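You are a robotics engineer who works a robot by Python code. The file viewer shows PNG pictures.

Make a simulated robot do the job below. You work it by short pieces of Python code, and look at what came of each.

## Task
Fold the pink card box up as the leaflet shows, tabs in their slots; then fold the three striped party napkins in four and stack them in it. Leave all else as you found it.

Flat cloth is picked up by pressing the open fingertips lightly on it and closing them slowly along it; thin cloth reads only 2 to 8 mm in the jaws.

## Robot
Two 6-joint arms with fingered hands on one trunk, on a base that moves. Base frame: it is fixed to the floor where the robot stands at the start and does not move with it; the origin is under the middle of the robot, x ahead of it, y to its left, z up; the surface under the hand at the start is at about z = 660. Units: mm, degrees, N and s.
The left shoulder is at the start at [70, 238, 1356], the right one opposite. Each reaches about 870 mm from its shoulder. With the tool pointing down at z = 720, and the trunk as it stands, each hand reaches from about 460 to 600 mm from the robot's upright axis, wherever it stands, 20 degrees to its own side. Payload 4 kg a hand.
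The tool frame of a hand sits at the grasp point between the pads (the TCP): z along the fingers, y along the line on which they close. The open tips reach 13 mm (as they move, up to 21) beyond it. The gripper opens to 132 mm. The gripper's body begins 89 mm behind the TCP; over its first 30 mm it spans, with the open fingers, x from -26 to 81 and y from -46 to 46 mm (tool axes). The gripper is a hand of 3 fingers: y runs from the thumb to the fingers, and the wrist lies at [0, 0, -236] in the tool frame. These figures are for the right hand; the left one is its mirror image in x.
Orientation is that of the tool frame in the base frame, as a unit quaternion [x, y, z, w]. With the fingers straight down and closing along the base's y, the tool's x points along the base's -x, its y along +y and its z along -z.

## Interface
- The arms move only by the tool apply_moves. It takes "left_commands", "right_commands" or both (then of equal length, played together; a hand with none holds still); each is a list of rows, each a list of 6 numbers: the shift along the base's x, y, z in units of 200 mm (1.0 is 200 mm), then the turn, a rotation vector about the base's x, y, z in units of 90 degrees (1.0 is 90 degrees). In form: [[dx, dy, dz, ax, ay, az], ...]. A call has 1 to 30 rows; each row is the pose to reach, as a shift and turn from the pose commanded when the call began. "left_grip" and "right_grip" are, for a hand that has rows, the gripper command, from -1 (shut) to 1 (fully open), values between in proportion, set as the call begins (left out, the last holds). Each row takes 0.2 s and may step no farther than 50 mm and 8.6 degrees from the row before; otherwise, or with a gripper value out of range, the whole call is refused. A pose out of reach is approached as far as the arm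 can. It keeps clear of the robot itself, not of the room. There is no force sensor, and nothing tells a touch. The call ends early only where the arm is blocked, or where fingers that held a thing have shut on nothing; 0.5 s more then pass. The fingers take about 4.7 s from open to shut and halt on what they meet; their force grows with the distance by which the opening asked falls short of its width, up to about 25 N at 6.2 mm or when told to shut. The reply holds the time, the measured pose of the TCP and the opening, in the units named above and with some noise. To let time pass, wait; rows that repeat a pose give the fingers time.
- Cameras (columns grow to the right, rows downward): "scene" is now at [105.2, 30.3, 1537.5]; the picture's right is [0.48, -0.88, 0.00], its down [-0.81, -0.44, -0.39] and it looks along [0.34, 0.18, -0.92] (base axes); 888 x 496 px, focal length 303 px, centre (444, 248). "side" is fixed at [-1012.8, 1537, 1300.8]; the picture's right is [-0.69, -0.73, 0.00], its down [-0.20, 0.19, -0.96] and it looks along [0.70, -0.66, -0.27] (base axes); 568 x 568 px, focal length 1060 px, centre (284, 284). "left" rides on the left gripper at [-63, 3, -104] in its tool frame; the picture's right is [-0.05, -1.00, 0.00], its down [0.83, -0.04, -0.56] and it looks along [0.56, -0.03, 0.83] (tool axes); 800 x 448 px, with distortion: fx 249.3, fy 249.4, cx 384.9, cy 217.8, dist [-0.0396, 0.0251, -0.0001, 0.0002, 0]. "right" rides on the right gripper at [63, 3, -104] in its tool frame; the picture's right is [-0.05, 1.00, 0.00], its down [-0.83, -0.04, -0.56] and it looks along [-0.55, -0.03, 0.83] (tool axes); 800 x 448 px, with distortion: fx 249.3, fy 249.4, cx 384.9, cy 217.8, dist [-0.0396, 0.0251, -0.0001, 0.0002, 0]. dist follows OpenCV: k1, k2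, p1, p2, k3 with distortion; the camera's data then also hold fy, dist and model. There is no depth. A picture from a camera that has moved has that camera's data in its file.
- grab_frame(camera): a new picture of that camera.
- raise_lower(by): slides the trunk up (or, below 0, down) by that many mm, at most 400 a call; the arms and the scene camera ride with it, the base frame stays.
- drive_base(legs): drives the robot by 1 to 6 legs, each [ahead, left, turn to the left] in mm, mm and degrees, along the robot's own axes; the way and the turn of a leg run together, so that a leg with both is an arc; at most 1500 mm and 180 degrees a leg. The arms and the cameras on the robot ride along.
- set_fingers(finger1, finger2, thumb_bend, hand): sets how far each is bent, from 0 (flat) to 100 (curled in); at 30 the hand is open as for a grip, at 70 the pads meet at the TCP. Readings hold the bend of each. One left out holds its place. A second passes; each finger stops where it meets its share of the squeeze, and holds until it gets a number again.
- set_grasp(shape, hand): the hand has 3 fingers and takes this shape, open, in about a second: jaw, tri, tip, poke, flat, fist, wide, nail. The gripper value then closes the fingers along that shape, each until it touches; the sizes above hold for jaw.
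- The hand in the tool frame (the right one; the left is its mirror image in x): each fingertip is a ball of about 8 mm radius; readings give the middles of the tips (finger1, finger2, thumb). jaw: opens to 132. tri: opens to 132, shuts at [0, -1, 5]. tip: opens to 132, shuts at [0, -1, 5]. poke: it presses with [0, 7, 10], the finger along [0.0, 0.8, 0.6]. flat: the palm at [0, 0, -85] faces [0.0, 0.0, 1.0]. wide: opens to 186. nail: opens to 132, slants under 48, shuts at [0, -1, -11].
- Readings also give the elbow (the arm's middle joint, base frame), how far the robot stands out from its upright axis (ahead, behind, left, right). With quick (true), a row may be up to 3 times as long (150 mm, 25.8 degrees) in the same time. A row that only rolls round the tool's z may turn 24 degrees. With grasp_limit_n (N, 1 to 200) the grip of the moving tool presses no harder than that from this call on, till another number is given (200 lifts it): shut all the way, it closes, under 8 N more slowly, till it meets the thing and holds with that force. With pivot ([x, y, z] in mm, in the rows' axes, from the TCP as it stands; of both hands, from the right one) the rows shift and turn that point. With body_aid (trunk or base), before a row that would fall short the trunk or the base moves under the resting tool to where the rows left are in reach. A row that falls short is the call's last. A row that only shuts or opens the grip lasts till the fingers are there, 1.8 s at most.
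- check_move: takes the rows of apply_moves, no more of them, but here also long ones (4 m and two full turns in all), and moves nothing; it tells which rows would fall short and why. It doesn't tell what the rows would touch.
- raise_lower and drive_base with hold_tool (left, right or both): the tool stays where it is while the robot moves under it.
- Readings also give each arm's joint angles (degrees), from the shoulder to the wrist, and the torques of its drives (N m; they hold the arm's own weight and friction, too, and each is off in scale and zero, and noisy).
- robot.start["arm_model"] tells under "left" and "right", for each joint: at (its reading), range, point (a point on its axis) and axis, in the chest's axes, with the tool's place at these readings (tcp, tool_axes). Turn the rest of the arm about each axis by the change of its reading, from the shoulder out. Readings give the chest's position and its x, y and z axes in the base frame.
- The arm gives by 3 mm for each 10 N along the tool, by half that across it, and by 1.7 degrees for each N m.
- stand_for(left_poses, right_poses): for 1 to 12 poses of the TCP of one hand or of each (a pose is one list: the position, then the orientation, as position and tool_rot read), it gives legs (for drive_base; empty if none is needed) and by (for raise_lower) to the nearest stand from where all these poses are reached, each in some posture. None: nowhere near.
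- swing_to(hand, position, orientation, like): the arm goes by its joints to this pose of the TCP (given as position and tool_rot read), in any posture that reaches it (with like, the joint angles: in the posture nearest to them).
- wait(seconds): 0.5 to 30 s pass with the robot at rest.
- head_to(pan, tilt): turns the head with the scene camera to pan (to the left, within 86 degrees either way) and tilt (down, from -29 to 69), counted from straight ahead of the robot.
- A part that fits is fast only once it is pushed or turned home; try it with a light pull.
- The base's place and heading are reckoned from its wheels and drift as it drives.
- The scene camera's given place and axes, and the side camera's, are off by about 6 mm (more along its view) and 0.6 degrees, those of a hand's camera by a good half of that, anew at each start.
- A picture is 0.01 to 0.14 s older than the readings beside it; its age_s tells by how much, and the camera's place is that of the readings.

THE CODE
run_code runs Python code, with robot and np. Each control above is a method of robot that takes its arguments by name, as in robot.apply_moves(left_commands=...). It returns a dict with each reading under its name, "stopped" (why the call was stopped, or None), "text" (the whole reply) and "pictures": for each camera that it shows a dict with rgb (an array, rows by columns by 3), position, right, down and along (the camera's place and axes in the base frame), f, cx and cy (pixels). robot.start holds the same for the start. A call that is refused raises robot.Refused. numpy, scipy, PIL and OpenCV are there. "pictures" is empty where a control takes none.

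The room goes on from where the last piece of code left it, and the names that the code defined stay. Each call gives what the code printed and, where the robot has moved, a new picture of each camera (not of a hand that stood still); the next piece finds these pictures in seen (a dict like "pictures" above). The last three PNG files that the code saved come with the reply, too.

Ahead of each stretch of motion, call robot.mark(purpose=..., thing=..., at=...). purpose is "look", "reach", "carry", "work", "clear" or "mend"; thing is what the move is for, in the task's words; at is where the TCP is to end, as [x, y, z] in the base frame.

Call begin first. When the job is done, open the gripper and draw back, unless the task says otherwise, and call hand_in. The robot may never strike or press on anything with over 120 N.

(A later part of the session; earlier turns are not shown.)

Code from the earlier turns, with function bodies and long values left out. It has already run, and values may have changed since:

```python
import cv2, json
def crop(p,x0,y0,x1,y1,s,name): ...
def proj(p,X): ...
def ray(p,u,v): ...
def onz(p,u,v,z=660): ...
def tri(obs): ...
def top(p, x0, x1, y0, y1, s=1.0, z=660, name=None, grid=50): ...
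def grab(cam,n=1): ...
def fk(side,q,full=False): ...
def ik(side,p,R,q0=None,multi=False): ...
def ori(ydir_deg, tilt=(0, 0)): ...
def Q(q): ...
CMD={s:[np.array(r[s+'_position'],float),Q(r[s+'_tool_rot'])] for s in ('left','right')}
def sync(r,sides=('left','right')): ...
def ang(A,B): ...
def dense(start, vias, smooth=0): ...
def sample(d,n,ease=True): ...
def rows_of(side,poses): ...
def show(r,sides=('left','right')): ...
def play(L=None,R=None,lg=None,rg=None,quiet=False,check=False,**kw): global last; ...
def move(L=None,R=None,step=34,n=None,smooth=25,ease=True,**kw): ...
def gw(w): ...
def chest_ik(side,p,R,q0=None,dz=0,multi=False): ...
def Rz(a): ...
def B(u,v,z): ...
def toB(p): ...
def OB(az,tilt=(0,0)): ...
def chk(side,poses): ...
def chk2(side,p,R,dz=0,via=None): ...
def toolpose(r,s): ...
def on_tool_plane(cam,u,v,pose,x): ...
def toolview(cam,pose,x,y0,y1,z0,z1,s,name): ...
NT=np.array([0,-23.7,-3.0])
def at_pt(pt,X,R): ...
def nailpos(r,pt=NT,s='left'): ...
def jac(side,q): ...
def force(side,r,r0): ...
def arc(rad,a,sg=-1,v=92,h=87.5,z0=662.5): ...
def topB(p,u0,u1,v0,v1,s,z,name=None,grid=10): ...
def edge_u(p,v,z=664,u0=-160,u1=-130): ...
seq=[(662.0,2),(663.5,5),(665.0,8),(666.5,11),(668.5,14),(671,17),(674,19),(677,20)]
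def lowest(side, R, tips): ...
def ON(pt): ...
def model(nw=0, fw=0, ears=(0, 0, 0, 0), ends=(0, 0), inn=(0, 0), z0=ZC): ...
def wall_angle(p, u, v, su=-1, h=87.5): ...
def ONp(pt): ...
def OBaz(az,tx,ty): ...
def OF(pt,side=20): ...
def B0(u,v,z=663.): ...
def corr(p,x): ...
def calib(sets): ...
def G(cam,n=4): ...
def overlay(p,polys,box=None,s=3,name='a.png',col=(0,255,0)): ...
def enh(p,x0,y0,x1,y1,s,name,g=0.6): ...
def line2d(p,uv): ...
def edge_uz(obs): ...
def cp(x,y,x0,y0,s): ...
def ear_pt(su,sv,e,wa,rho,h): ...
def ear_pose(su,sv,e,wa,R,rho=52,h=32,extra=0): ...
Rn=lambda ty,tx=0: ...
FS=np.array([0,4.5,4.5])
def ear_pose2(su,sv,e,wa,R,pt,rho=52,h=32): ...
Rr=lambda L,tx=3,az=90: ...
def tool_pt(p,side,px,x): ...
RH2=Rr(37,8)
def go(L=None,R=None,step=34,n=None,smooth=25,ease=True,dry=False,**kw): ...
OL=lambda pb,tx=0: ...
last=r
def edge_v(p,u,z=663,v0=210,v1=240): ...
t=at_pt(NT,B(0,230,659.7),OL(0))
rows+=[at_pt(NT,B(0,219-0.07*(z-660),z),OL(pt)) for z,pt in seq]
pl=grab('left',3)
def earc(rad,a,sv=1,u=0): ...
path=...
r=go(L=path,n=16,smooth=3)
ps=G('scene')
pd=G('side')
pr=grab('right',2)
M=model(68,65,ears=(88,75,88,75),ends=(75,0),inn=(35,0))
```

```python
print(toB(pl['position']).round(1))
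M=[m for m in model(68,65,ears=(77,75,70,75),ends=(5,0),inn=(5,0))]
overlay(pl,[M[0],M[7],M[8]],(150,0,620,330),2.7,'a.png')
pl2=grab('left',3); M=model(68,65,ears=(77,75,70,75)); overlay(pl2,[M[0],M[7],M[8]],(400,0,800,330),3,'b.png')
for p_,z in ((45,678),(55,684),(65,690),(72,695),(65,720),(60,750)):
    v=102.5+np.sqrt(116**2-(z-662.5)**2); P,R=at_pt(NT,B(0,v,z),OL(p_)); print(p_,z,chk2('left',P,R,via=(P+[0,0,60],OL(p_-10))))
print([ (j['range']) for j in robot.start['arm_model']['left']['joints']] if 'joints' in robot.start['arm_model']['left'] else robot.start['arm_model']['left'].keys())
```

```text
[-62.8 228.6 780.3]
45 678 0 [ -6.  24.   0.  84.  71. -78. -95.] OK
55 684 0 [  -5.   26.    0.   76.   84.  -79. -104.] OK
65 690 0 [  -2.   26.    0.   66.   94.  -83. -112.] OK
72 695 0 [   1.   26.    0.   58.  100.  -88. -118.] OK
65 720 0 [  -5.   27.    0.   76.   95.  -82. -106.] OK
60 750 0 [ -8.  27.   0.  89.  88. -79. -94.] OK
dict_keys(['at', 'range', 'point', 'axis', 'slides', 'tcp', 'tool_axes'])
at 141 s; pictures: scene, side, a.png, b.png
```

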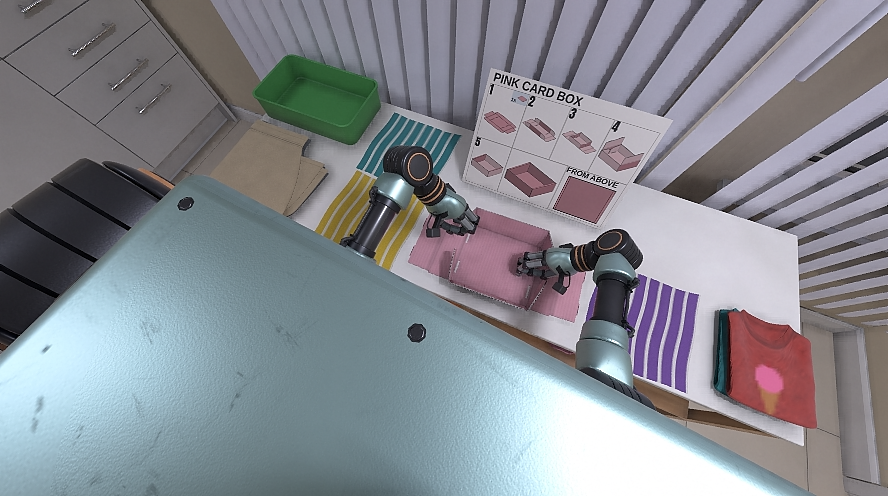

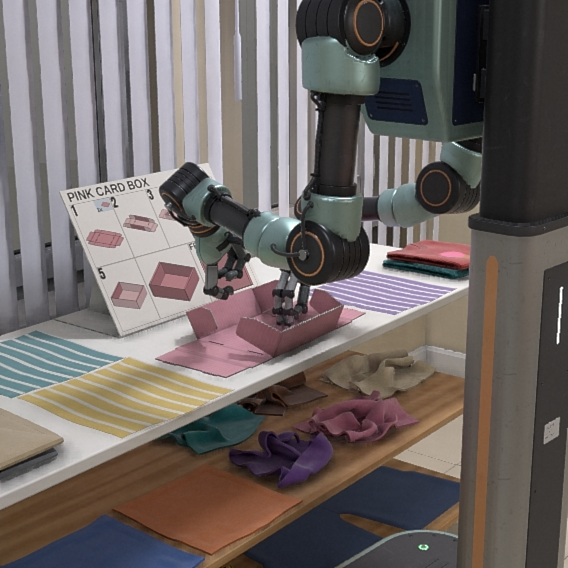

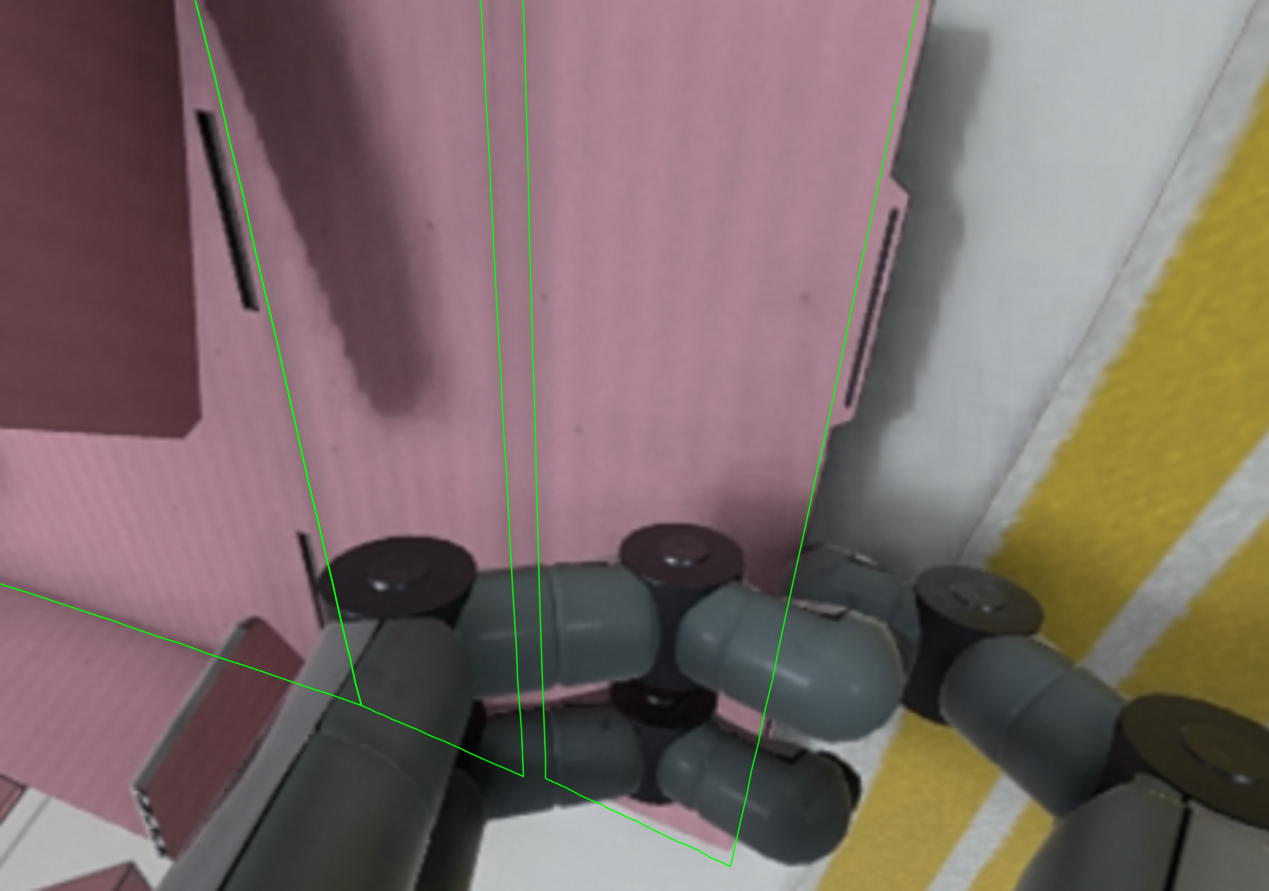

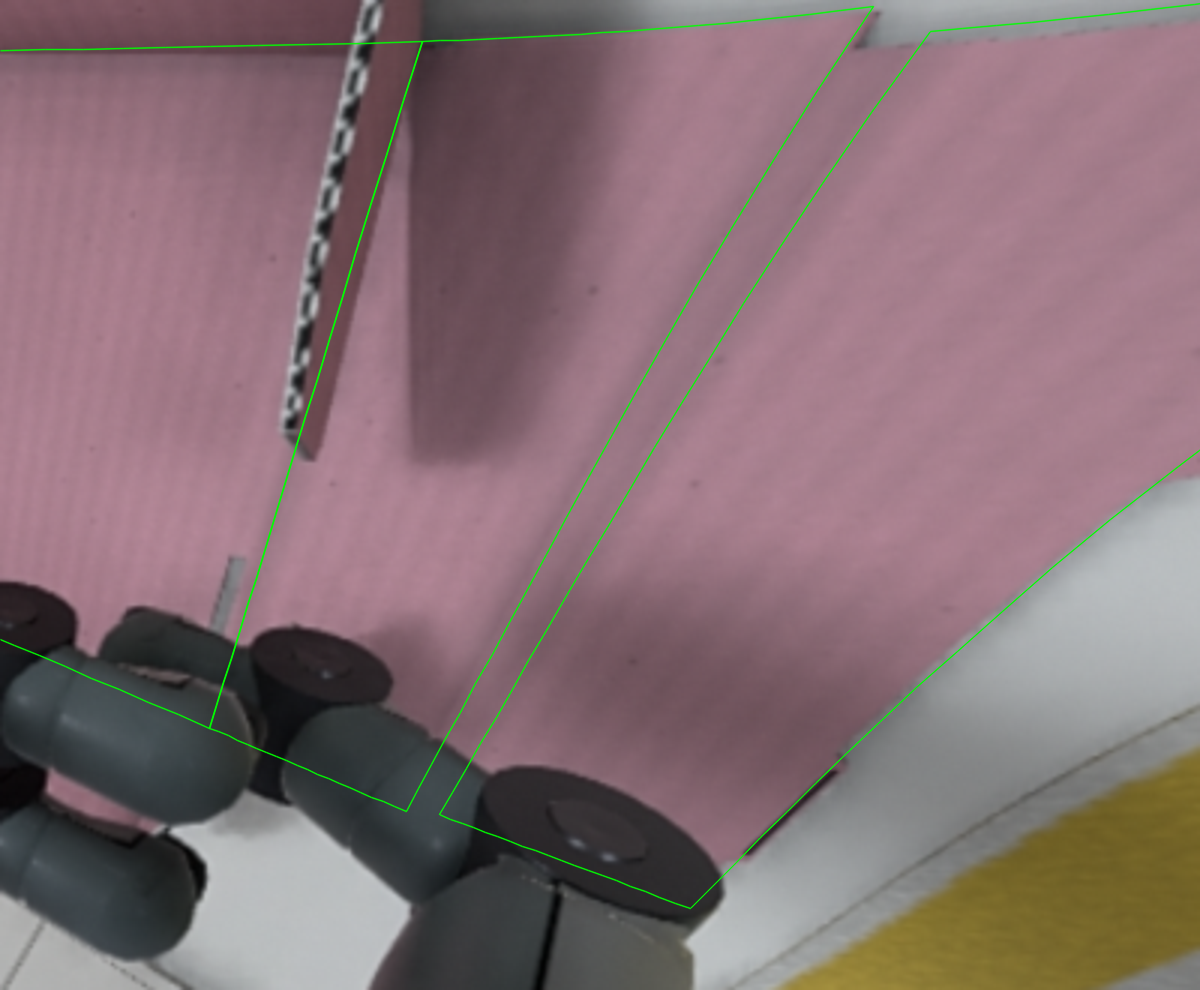

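```python
wl=[at_pt(NT,B(0,175,752),OL(20)),at_pt(NT,B(0,228,700),OL(3)),at_pt(NT,B(0,230.5,668),OL(0)),at_pt(NT,B(0,229.5,659.7),OL(0))]
robot.mark(purpose='mend',thing='pink card box: left end flap',at=wl[-1][0].round().tolist())
r=go(L=wl,R=[at_pt(FS,B(-1,-60,661),RH2)],n=11,smooth=12); print(nailpos(r))
def crow(p): # lowest nail height that keeps both thumb knuckles off the table
    p=np.radians(p); return 660.7+max(0,9.5-(18*np.cos(p)-27.5*np.sin(p)),11-(51*np.cos(p)-39*np.sin(p)))
print([(p,round(crow(p),1)) for p in (20,30,40,50,60,65,70)])
rows=[at_pt(NT,B(0,v,659.8),OL(0)) for v in (226.5,223.5,221,219)]
sq=[(662,2),(663.5,5),(665,8),(666.5,12),(668.5,16),(671,21),(673.5,26),(676,31),(678.5,37),(681,43),(683.5,49),(686,55),(688.5,60)]
rows+=[at_pt(NT,B(0,102.5+np.sqrt(116.3**2-(z-662.5)**2),z),OL(pt)) for z,pt in sq]
print(robot.check_move(left_commands=rows_of('left',rows))['text'])
```

```text
left [349.0, 441.6, 657.9] err [-0.5  0.6  1.2] 0.3deg w 19.4 q [-4.8, 0.1, 0.0, 94.7, 0.2, -89.8, -82.0] tq [7.2, 0.71, 0.44, 3.68, 0.09, 0.13, 0.01] tips [[-12.7, -22.3, -44.0], [11.7, -20.8, -44.5], [0.0, -28.8, -12.4]]
right [401.1, 173.3, 674.3] err [ 1.2 -0.3 12.4] 1.6deg w 0.0 q [13.0, -7.8, 0.0, 66.4, 29.5, -91.5, -98.3] tq [2.52, -0.26, -0.02, -1.39, -2.85, 2.74, 0.12] tips [[13.0, 2.4, 6.6], [-12.1, 4.4, 5.2], [-0.1, -1.2, 1.2]]
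chest [-28.7, 184.6, 1245.8] t 144.0
[-4.000e-01  2.302e+02  6.608e+02]
[(20, np.float64(662.7)), (30, np.float64(668.4)), (40, np.float64(674.1)), (50, np.float64(679.7)), (60, np.float64(685.0)), (65, np.float64(687.5)), (70, np.float64(690.9))]
every row is in reach
left fingertips at the last pose, as now bent (base frame): [[329.0, 483.0, 710.0], [353.0, 487.0, 711.0], [345.0, 462.0, 688.0]]
at 144 s; pictures: scene, left, side
```

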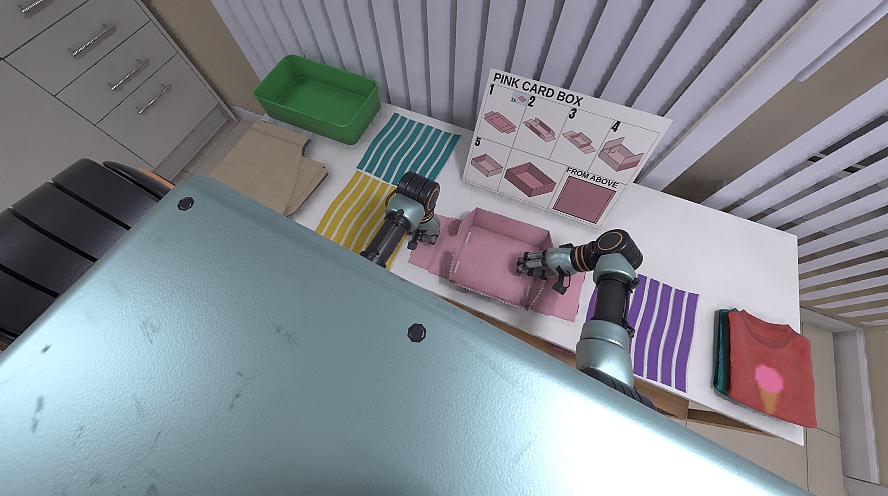

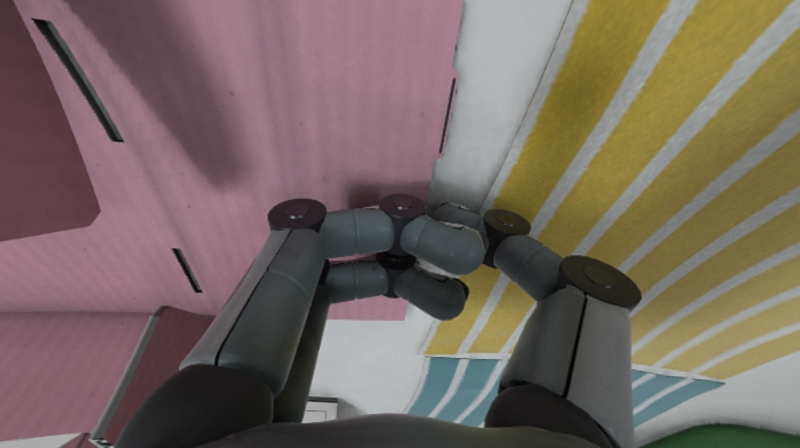

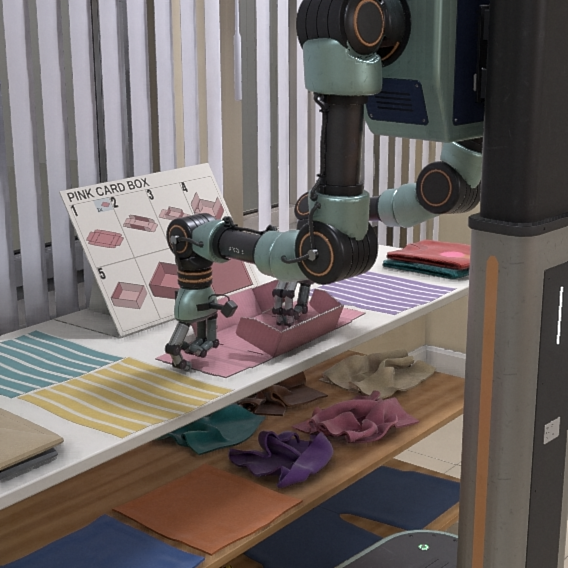

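```python
rows=[at_pt(NT,B(0,v,659.8),OL(0)) for v in (226.5,223.5,221,219)]
zs=np.array([659.8]+[s[0] for s in sq]); pp=np.array([0]+[s[1] for s in sq])
t=np.arange(1,27)/26; t=0.4*t+0.6*(3*t*t-2*t**3)
for pt in 60*t:
    z=np.interp(pt,pp,zs); rows.append(at_pt(NT,B(0,102.5+np.sqrt(116.2**2-(z-662.5)**2),z),OL(pt)))
assert 'short' not in robot.check_move(left_commands=rows_of('left',rows))['text']
robot.mark(purpose='work',thing='pink card box: lift the left end flap',at=rows[-1][0].round().tolist())
r=play(L=rows); print(nailpos(r))
pl=grab('left',3); pd=G('side'); crop(pl,300,100,620,320,4,'a.png'); crop(pd,110,290,290,390,7,'b.png')
```

```text
left [349.0, 440.6, 707.6] err [-1.3  4.   0.1] 0.6deg w 19.4 q [-4.7, 26.9, 0.0, 72.9, 89.9, -79.9, -107.2] tq [7.78, 4.52, 0.48, 3.91, 1.07, -0.37, -0.03] tips [[-12.7, -22.3, -44.0], [11.7, -20.8, -44.5], [0.2, -30.5, -12.3]]
chest [-28.9, 186.2, 1245.8] t 150.2
[-6.000e-01  2.201e+02  6.887e+02]
at 150 s; pictures: scene, left, side, a.png, b.png
```

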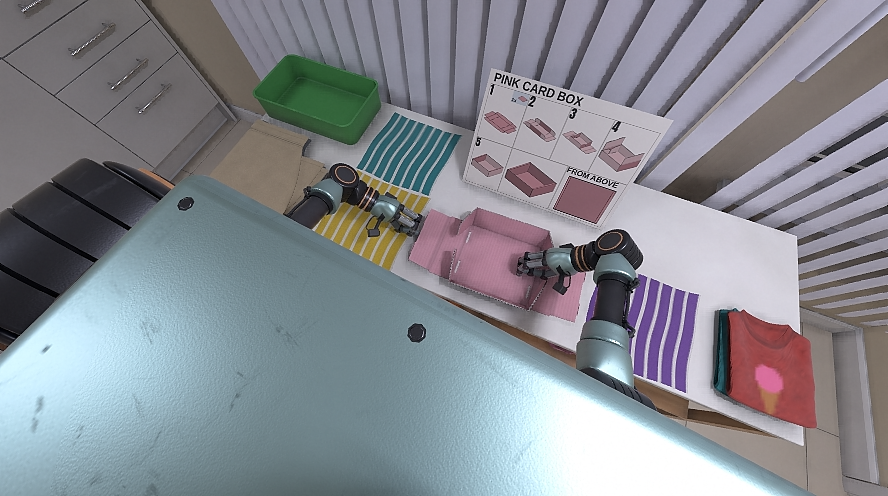

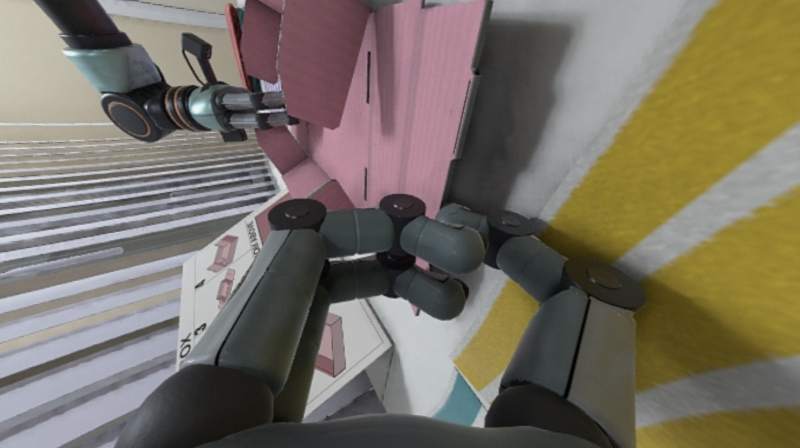

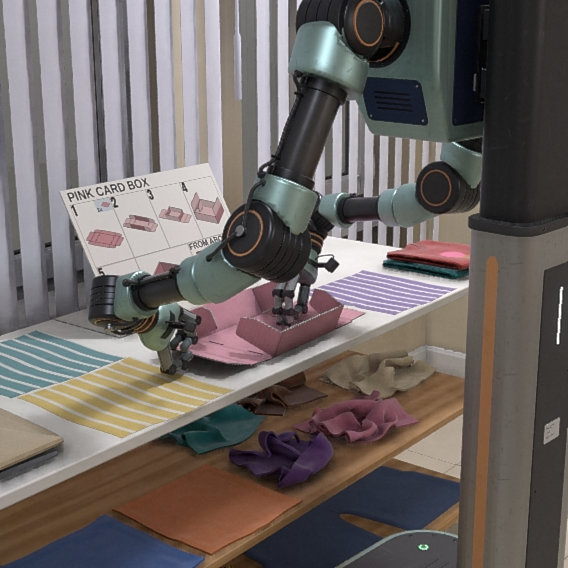

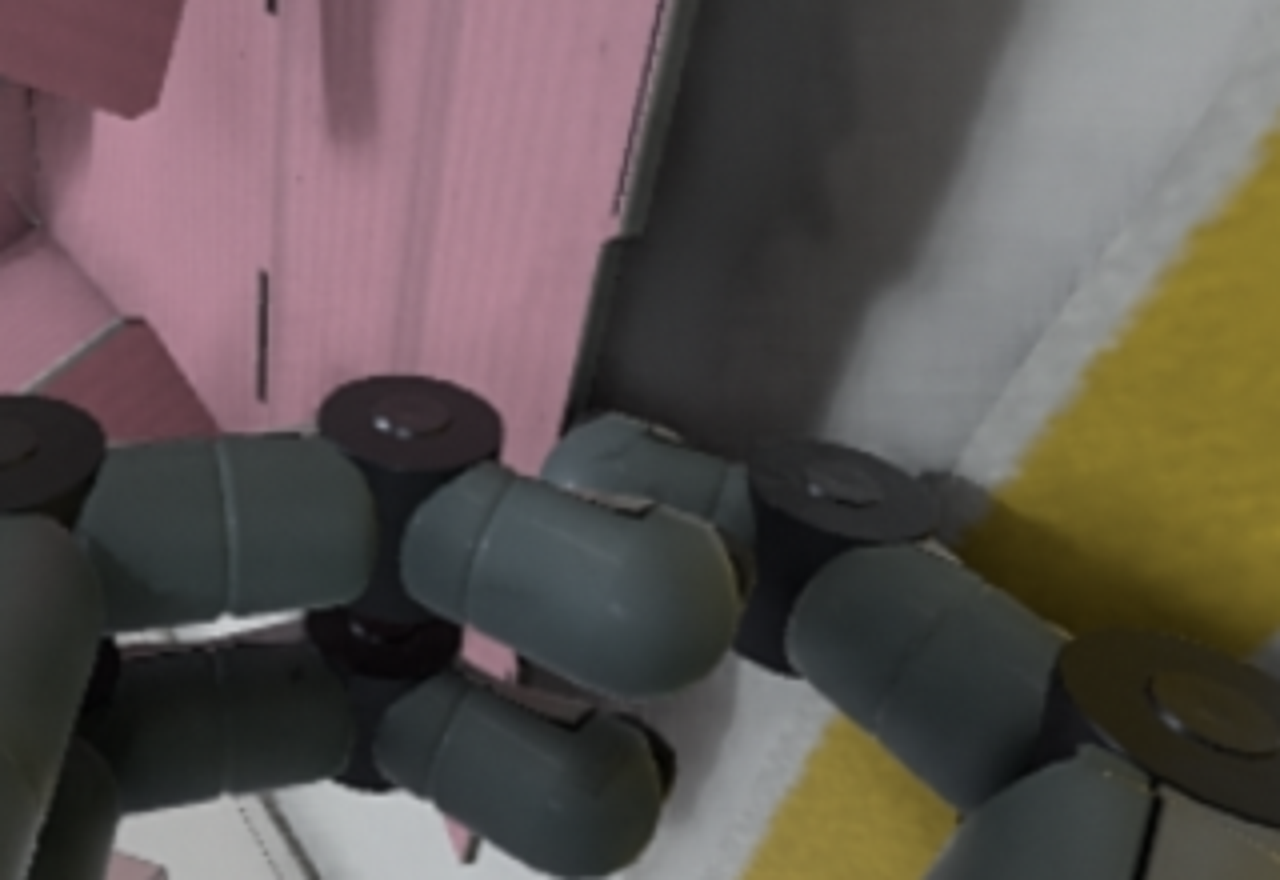

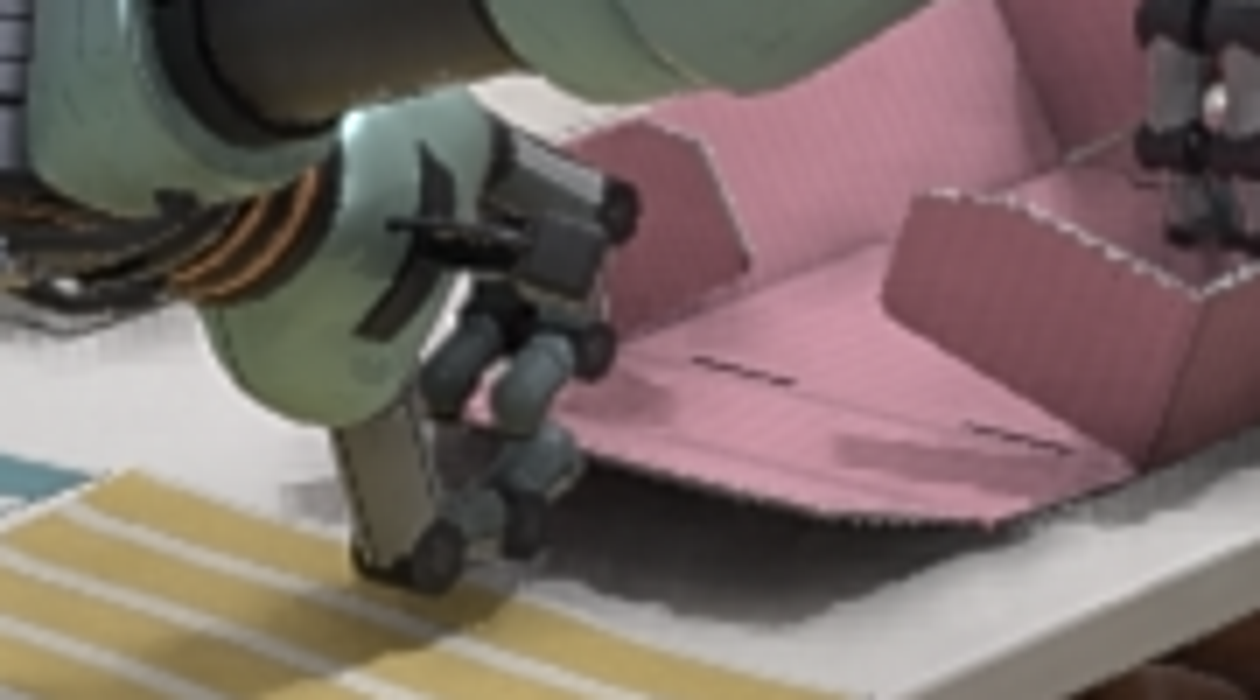

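```python
path=[at_pt(NT,earc(rad,a),OL(pt)) for rad,a,pt in [(115,18,60),(113,25,60),(110,33,60),(106.5,42,60),(103,52,60)]]
robot.mark(purpose='work',thing='pink card box: left end wall up',at=path[-1][0].round().tolist())
r=go(L=path,n=10,smooth=3); print(nailpos(r))
pl=grab('left',3); pd=G('side'); ps=G('scene')
M=model(68,65,ears=(77,75,70,75),ends=(42,0),inn=(20,0))
overlay(ps,M,(400,180,610,350),6,'a.png'); overlay(pd,M,(110,270,330,390),6,'b.png')
```

```text
left [359.2, 388.7, 762.2] err [-0.5  1.1 -0.5] 0.4deg w 19.7 q [-8.0, 24.8, 0.0, 89.4, 85.8, -78.8, -93.5] tq [6.76, 5.99, 0.47, 3.37, 0.53, -0.19, -0.05] tips [[-12.7, -22.3, -44.0], [11.7, -20.8, -44.5], [-0.9, -29.0, -11.7]]
chest [-28.8, 185.5, 1245.8] t 153.0
[-3.000e-01  1.671e+02  7.432e+02]
at 153 s; pictures: scene, left, side, a.png, b.png
```

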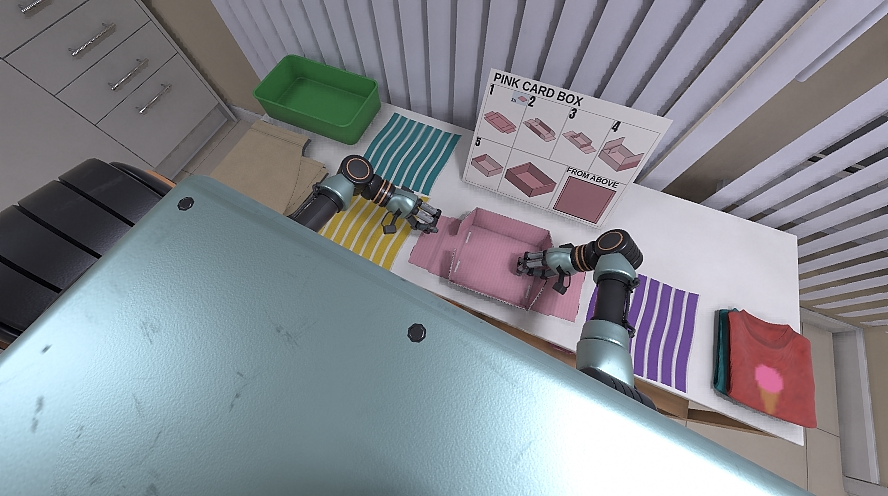

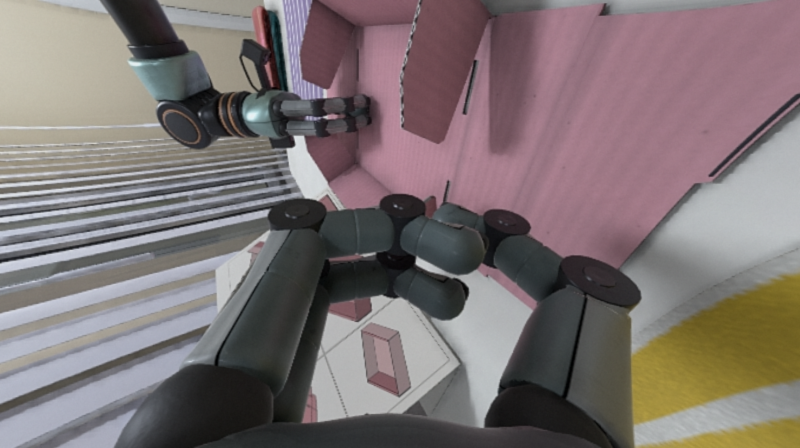

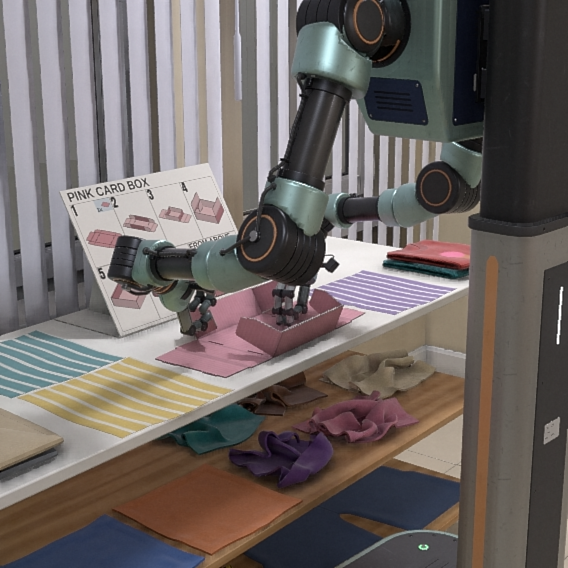

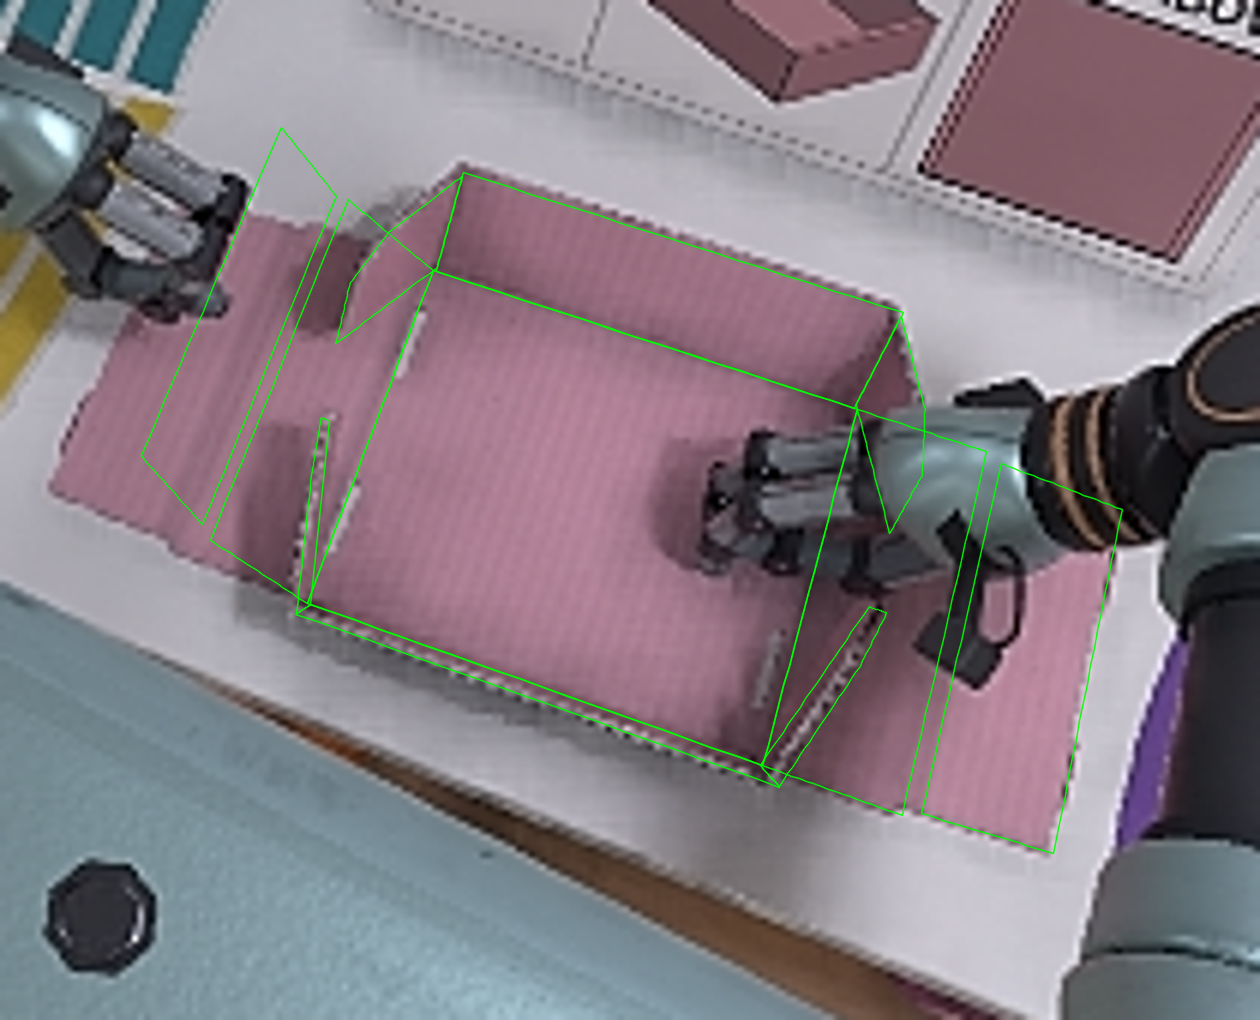

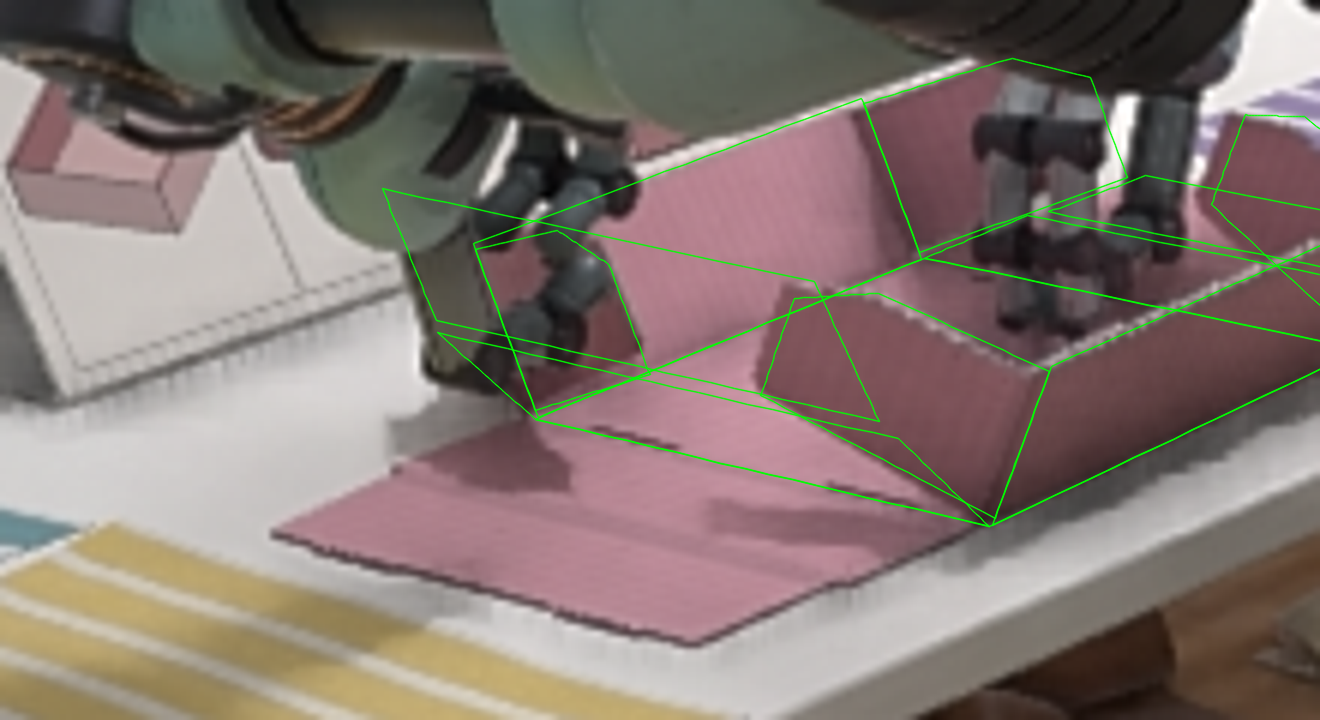

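```python
def fit_box(ps):
    im=topB(ps,-150,150,-250,250,2.6,663,'a.png',grid=20); return im
fit_box(ps)
for v,L,tx in ((-35,44,-8),(-35,47,-8),(-45,44,-8),(-45,44,0),(-35,48,-5)):
    R=OB(0,(tx,-L))
    for dz,du in ((0,0),(40,12)):
        p,_=at_pt([0,0,4.5],B(-103+du,v,701+dz),R); print(v,L,tx,dz,chk2('right',p,R,via=(p+[30,-30,50],OB(45,(0,-L)))))
```

```text
-35 44 -8 0 0 [-17. -11.   0. 101.  35. -85. -15.] (row 2: the arm would meet the robot's body; short by 9.0 mm and 6.0 degrees; th
-35 44 -8 40 0 [-16. -12.   0. 107.  33. -91. -11.] (row 2: the arm would meet the robot's body; short by 23.0 mm and 15.0 degrees; 
-35 47 -8 0 0 [-17.  -8.   0.  99.  40. -85. -15.] OK
-35 47 -8 40 0 [-16. -10.   0. 105.  38. -91. -10.] (row 2: the arm would meet the robot's body; short by 4.0 mm and 2.0 degrees; th
-45 44 -8 0 0 [-17.  -9.   0. 101.  37. -85. -14.] OK
-45 44 -8 40 0 [-16. -10.   0. 107.  35. -91. -10.] (row 2: the arm would meet the robot's body; short by 4.0 mm and 3.0 degrees; th
-45 44 0 0 0 [-12.  -9.   0.  97.  35. -93. -10.] OK
-45 44 0 40 0 [-10. -10.   0. 103.  34. -99.  -6.] (row 2: the arm would meet the robot's body; short by 3.0 mm and 2.0 degrees; th
-35 48 -5 0 0 [-14.  -8.   0.  97.  40. -87. -13.] OK
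-35 48 -5 40 0 [-13.  -9.   0. 103.  39. -93.  -9.] OK
at 153 s; pictures: scene, side, a.png
```

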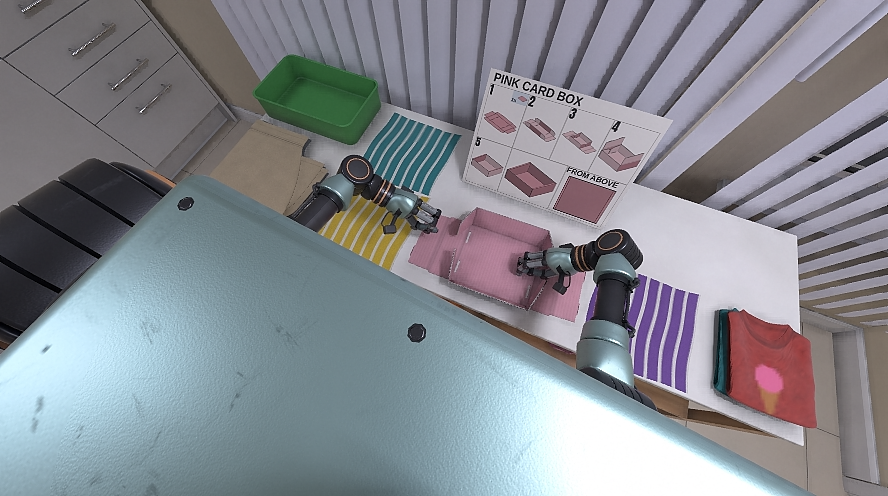

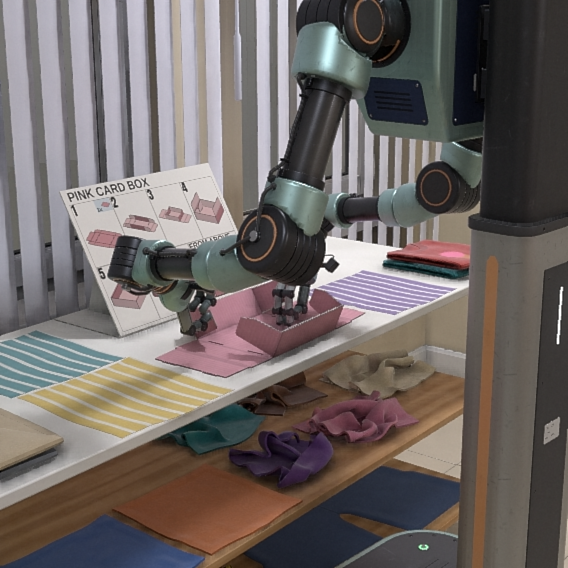

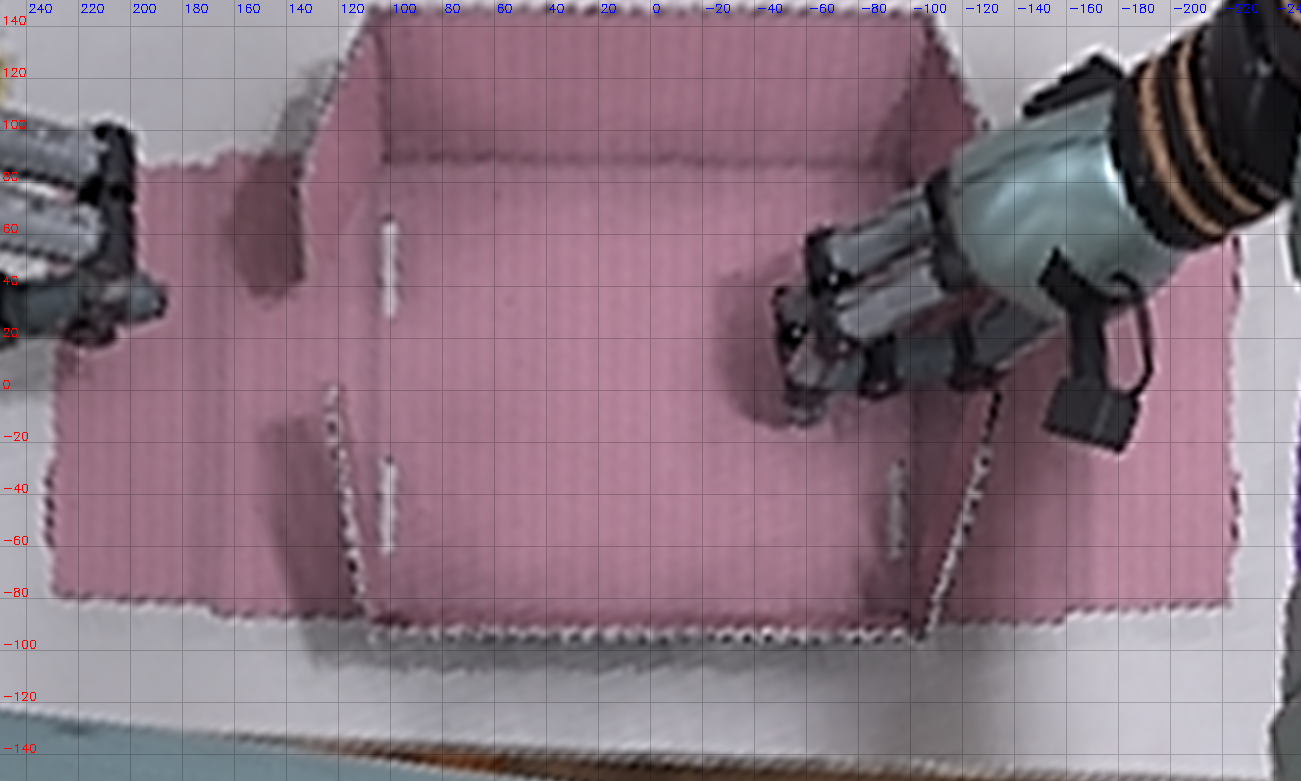

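```python
PT=np.array([0,0,4.5]); RP=OB(0,(-7,-50))
wr=[at_pt(PT,B(-1,-60,715),Rr(41,6)),at_pt(PT,B(-15,-55,755),Rr(45,3,78)),at_pt(PT,B(-95,-38,755),OB(12,(-5,-50))),at_pt(PT,B(-110,-35,735),RP),at_pt(PT,B(-104,-33,701),RP)]
wl=[at_pt(NT,B(-5,222,718),OL(32)),at_pt(NT,B(-12,241,680),OL(16)),at_pt(NT,B(-12,240,664),OL(14))]
robot.mark(purpose='mend',thing='pink card box: take the near wall to lift the left end flap clear',at=wr[-1][0].round().tolist())
r=go(L=wl,R=wr,n=20,smooth=12,rg=gw(42))
pd=G('side'); ps=G('scene'); pl=grab('left',2); print([edge_v(pl,u) for u in (-75,-45,-25)])
M=model(68,65,ears=(77,75,70,75))
overlay(ps,M,(400,180,610,350),6,'a.png'); overlay(pd,M,(135,255,400,390),5,'b.png')
```

```text
left [335.2, 449.6, 666.6] err [-0.5  0.6 -0.2] 0.5deg w 19.7 q [-9.1, 12.5, 0.0, 98.0, 26.5, -86.4, -80.7] tq [5.53, 4.0, 0.52, 4.03, 0.21, -0.06, 0.0] tips [[-12.7, -22.3, -44.0], [11.7, -20.8, -44.5], [-0.9, -29.0, -11.7]]
right [291.8, 183.9, 703.6] err [-0.4  0.4 -0.3] 0.4deg w 42.1 q [-16.4, -7.1, 0.0, 97.7, 43.7, -85.0, -15.4] tq [2.19, -1.92, 0.16, 5.86, 0.72, -0.1, -0.09] tips [[12.2, 28.5, 4.2], [-12.3, 29.5, 4.3], [1.0, -29.6, 4.1]]
chest [-25.2, 186.0, 1245.6] t 158.2
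[np.float64(226.5), np.float64(229.0), np.float64(225.6)]
at 158 s; pictures: scene, right, left, side, a.png, b.png
```

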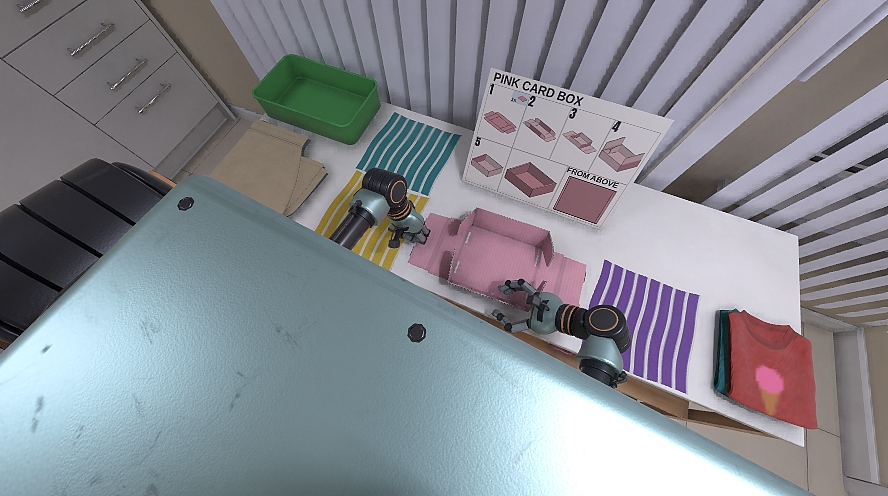

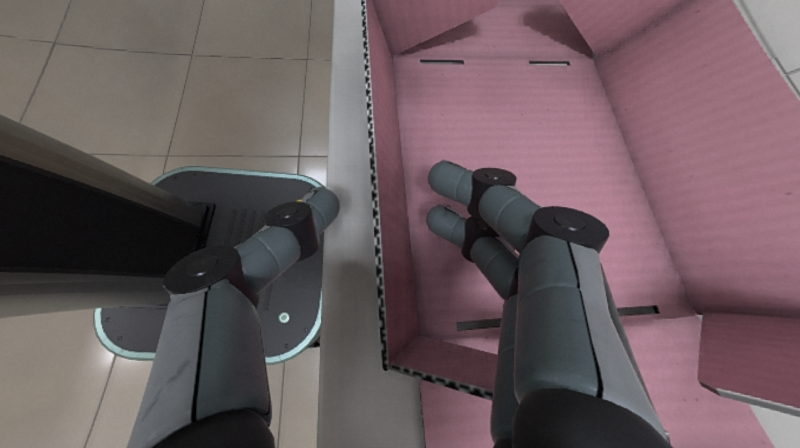

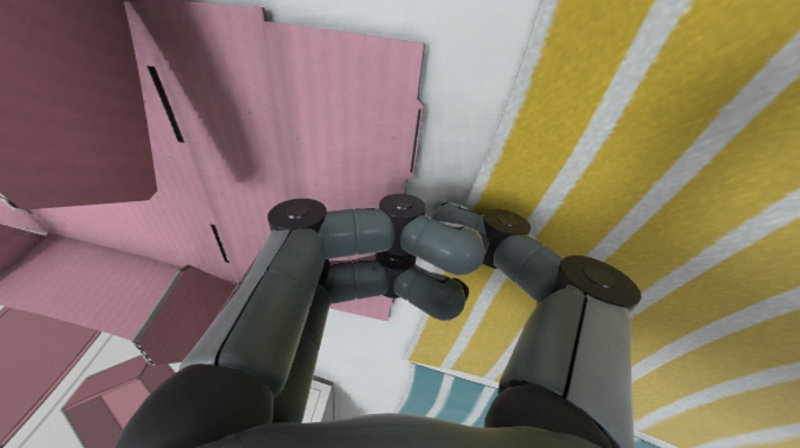

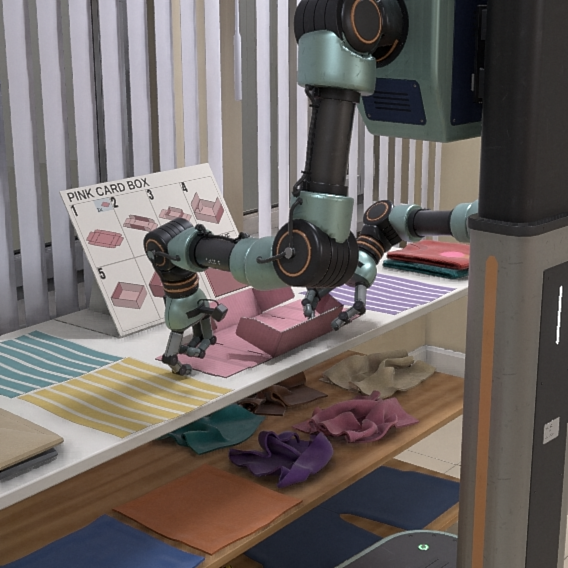

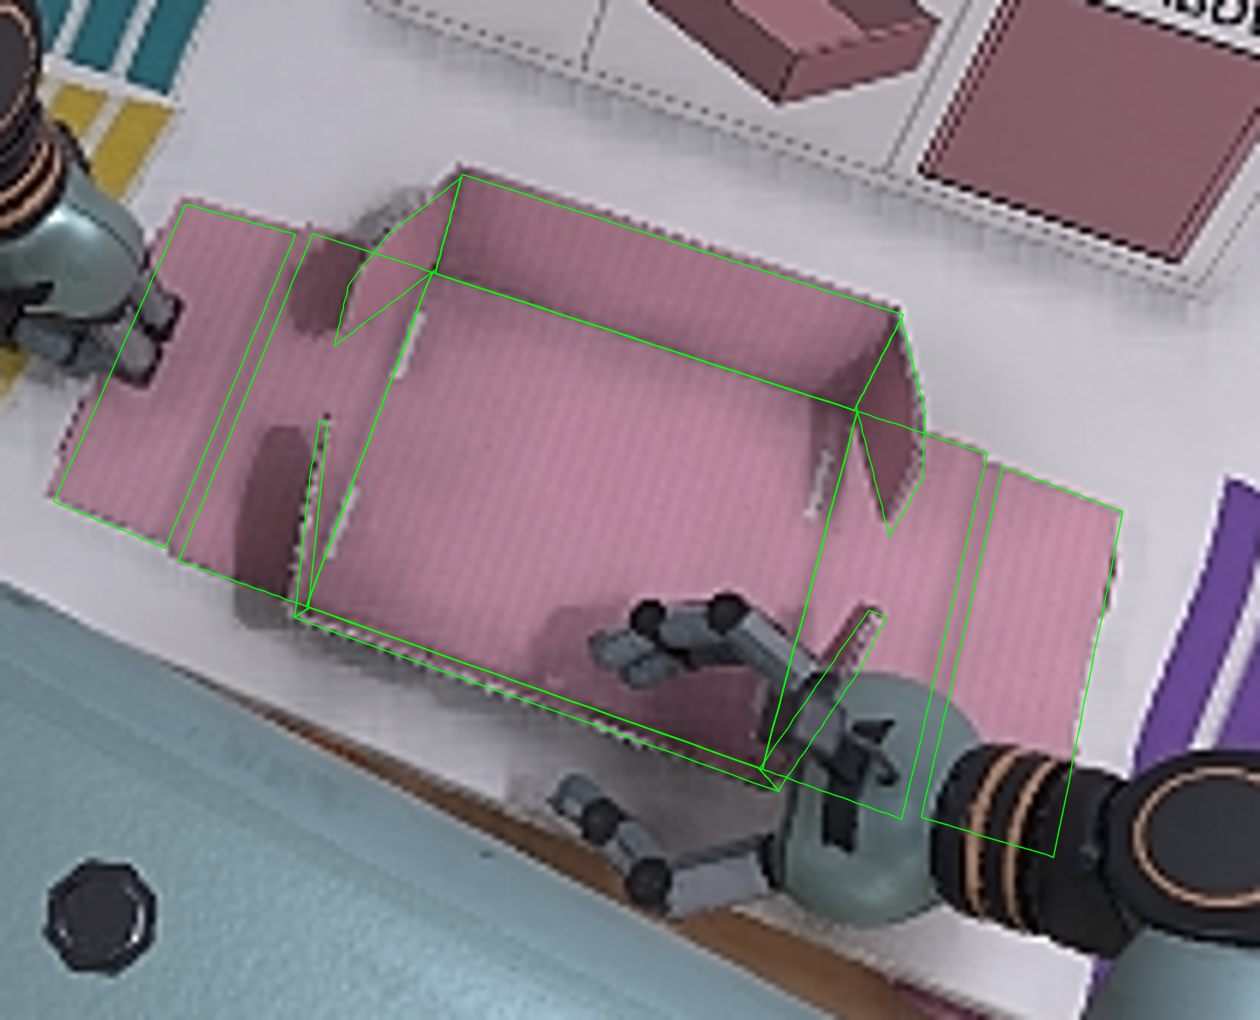

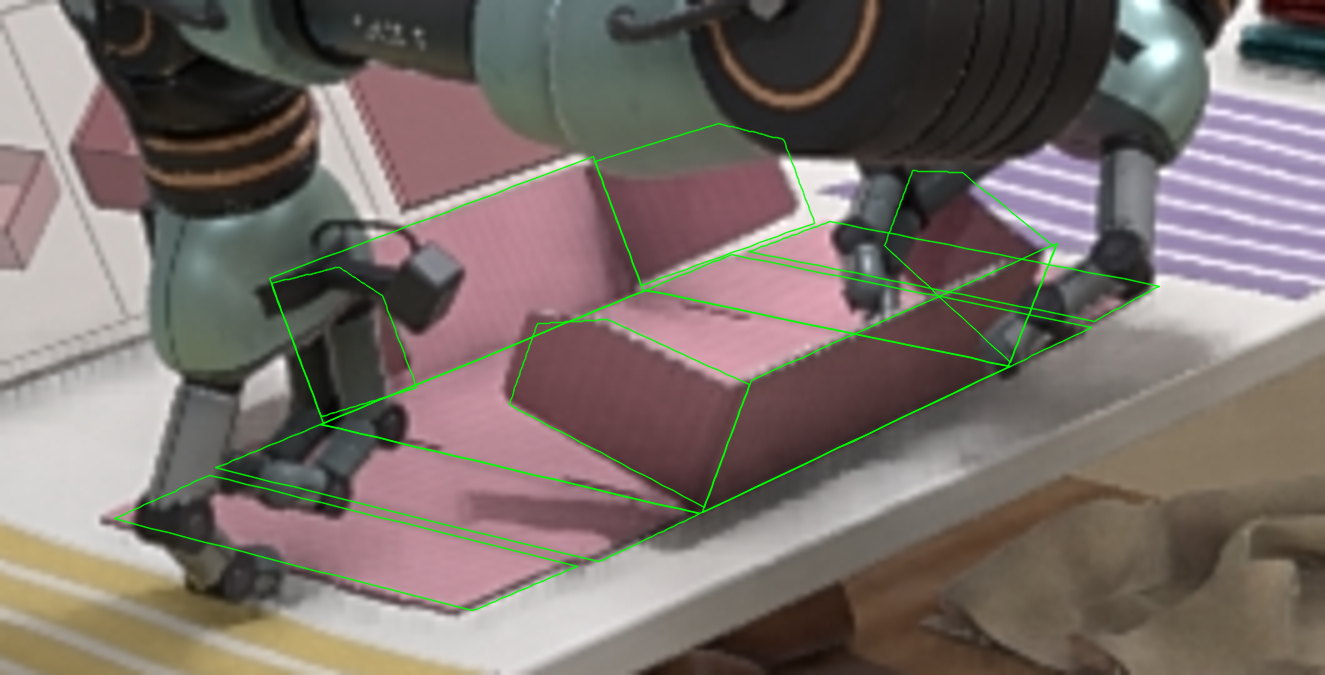

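```python
robot.mark(purpose='mend',thing='pink card box: lift the blank by its near wall',at=at_pt(PT,B(-95,-33,733),RP)[0].round().tolist())
r=play(R=[tuple(CMD['right'])],rg=-1,grasp_limit_n=12)
if r['right_width']>6: r=robot.wait(seconds=0.5); print(r['right_width'])
RP2=OB(0,(0,-50))
r=go(R=[at_pt(PT,B(-100,-33,717),OB(0,(-3.5,-50))),at_pt(PT,B(-95,-33,733),RP2)],n=5,smooth=0)
pd=G('side'); pl=grab('left',2)
crop(pd,135,255,400,390,5,'b.png')
```

```text
right [292.2, 183.9, 703.7] err [-0.   0.4 -0.2] 0.3deg w 1.6 q [-16.4, -7.1, 0.0, 97.7, 43.7, -84.9, -15.5] tq [1.33, -2.42, -0.02, 5.55, 0.57, -0.22, -0.01] tips [[11.9, 6.4, 4.3], [-12.3, 9.7, 5.0], [0.7, -7.7, 2.6]]
chest [-25.0, 186.0, 1245.6] t 160.5
right [301.0, 185.6, 736.0] err [-0.5  0.4  0.1] 0.3deg w 1.6 q [-11.5, -8.2, 0.0, 99.7, 41.2, -95.7, -7.7] tq [3.86, -2.97, -0.1, 5.72, 0.65, -0.21, 0.0] tips [[11.9, 6.4, 4.3], [-11.9, 7.7, 4.1], [0.7, -7.7, 2.6]]
chest [-24.9, 186.0, 1245.6] t 162.0
at 162 s; pictures: scene, right, side, b.png
```

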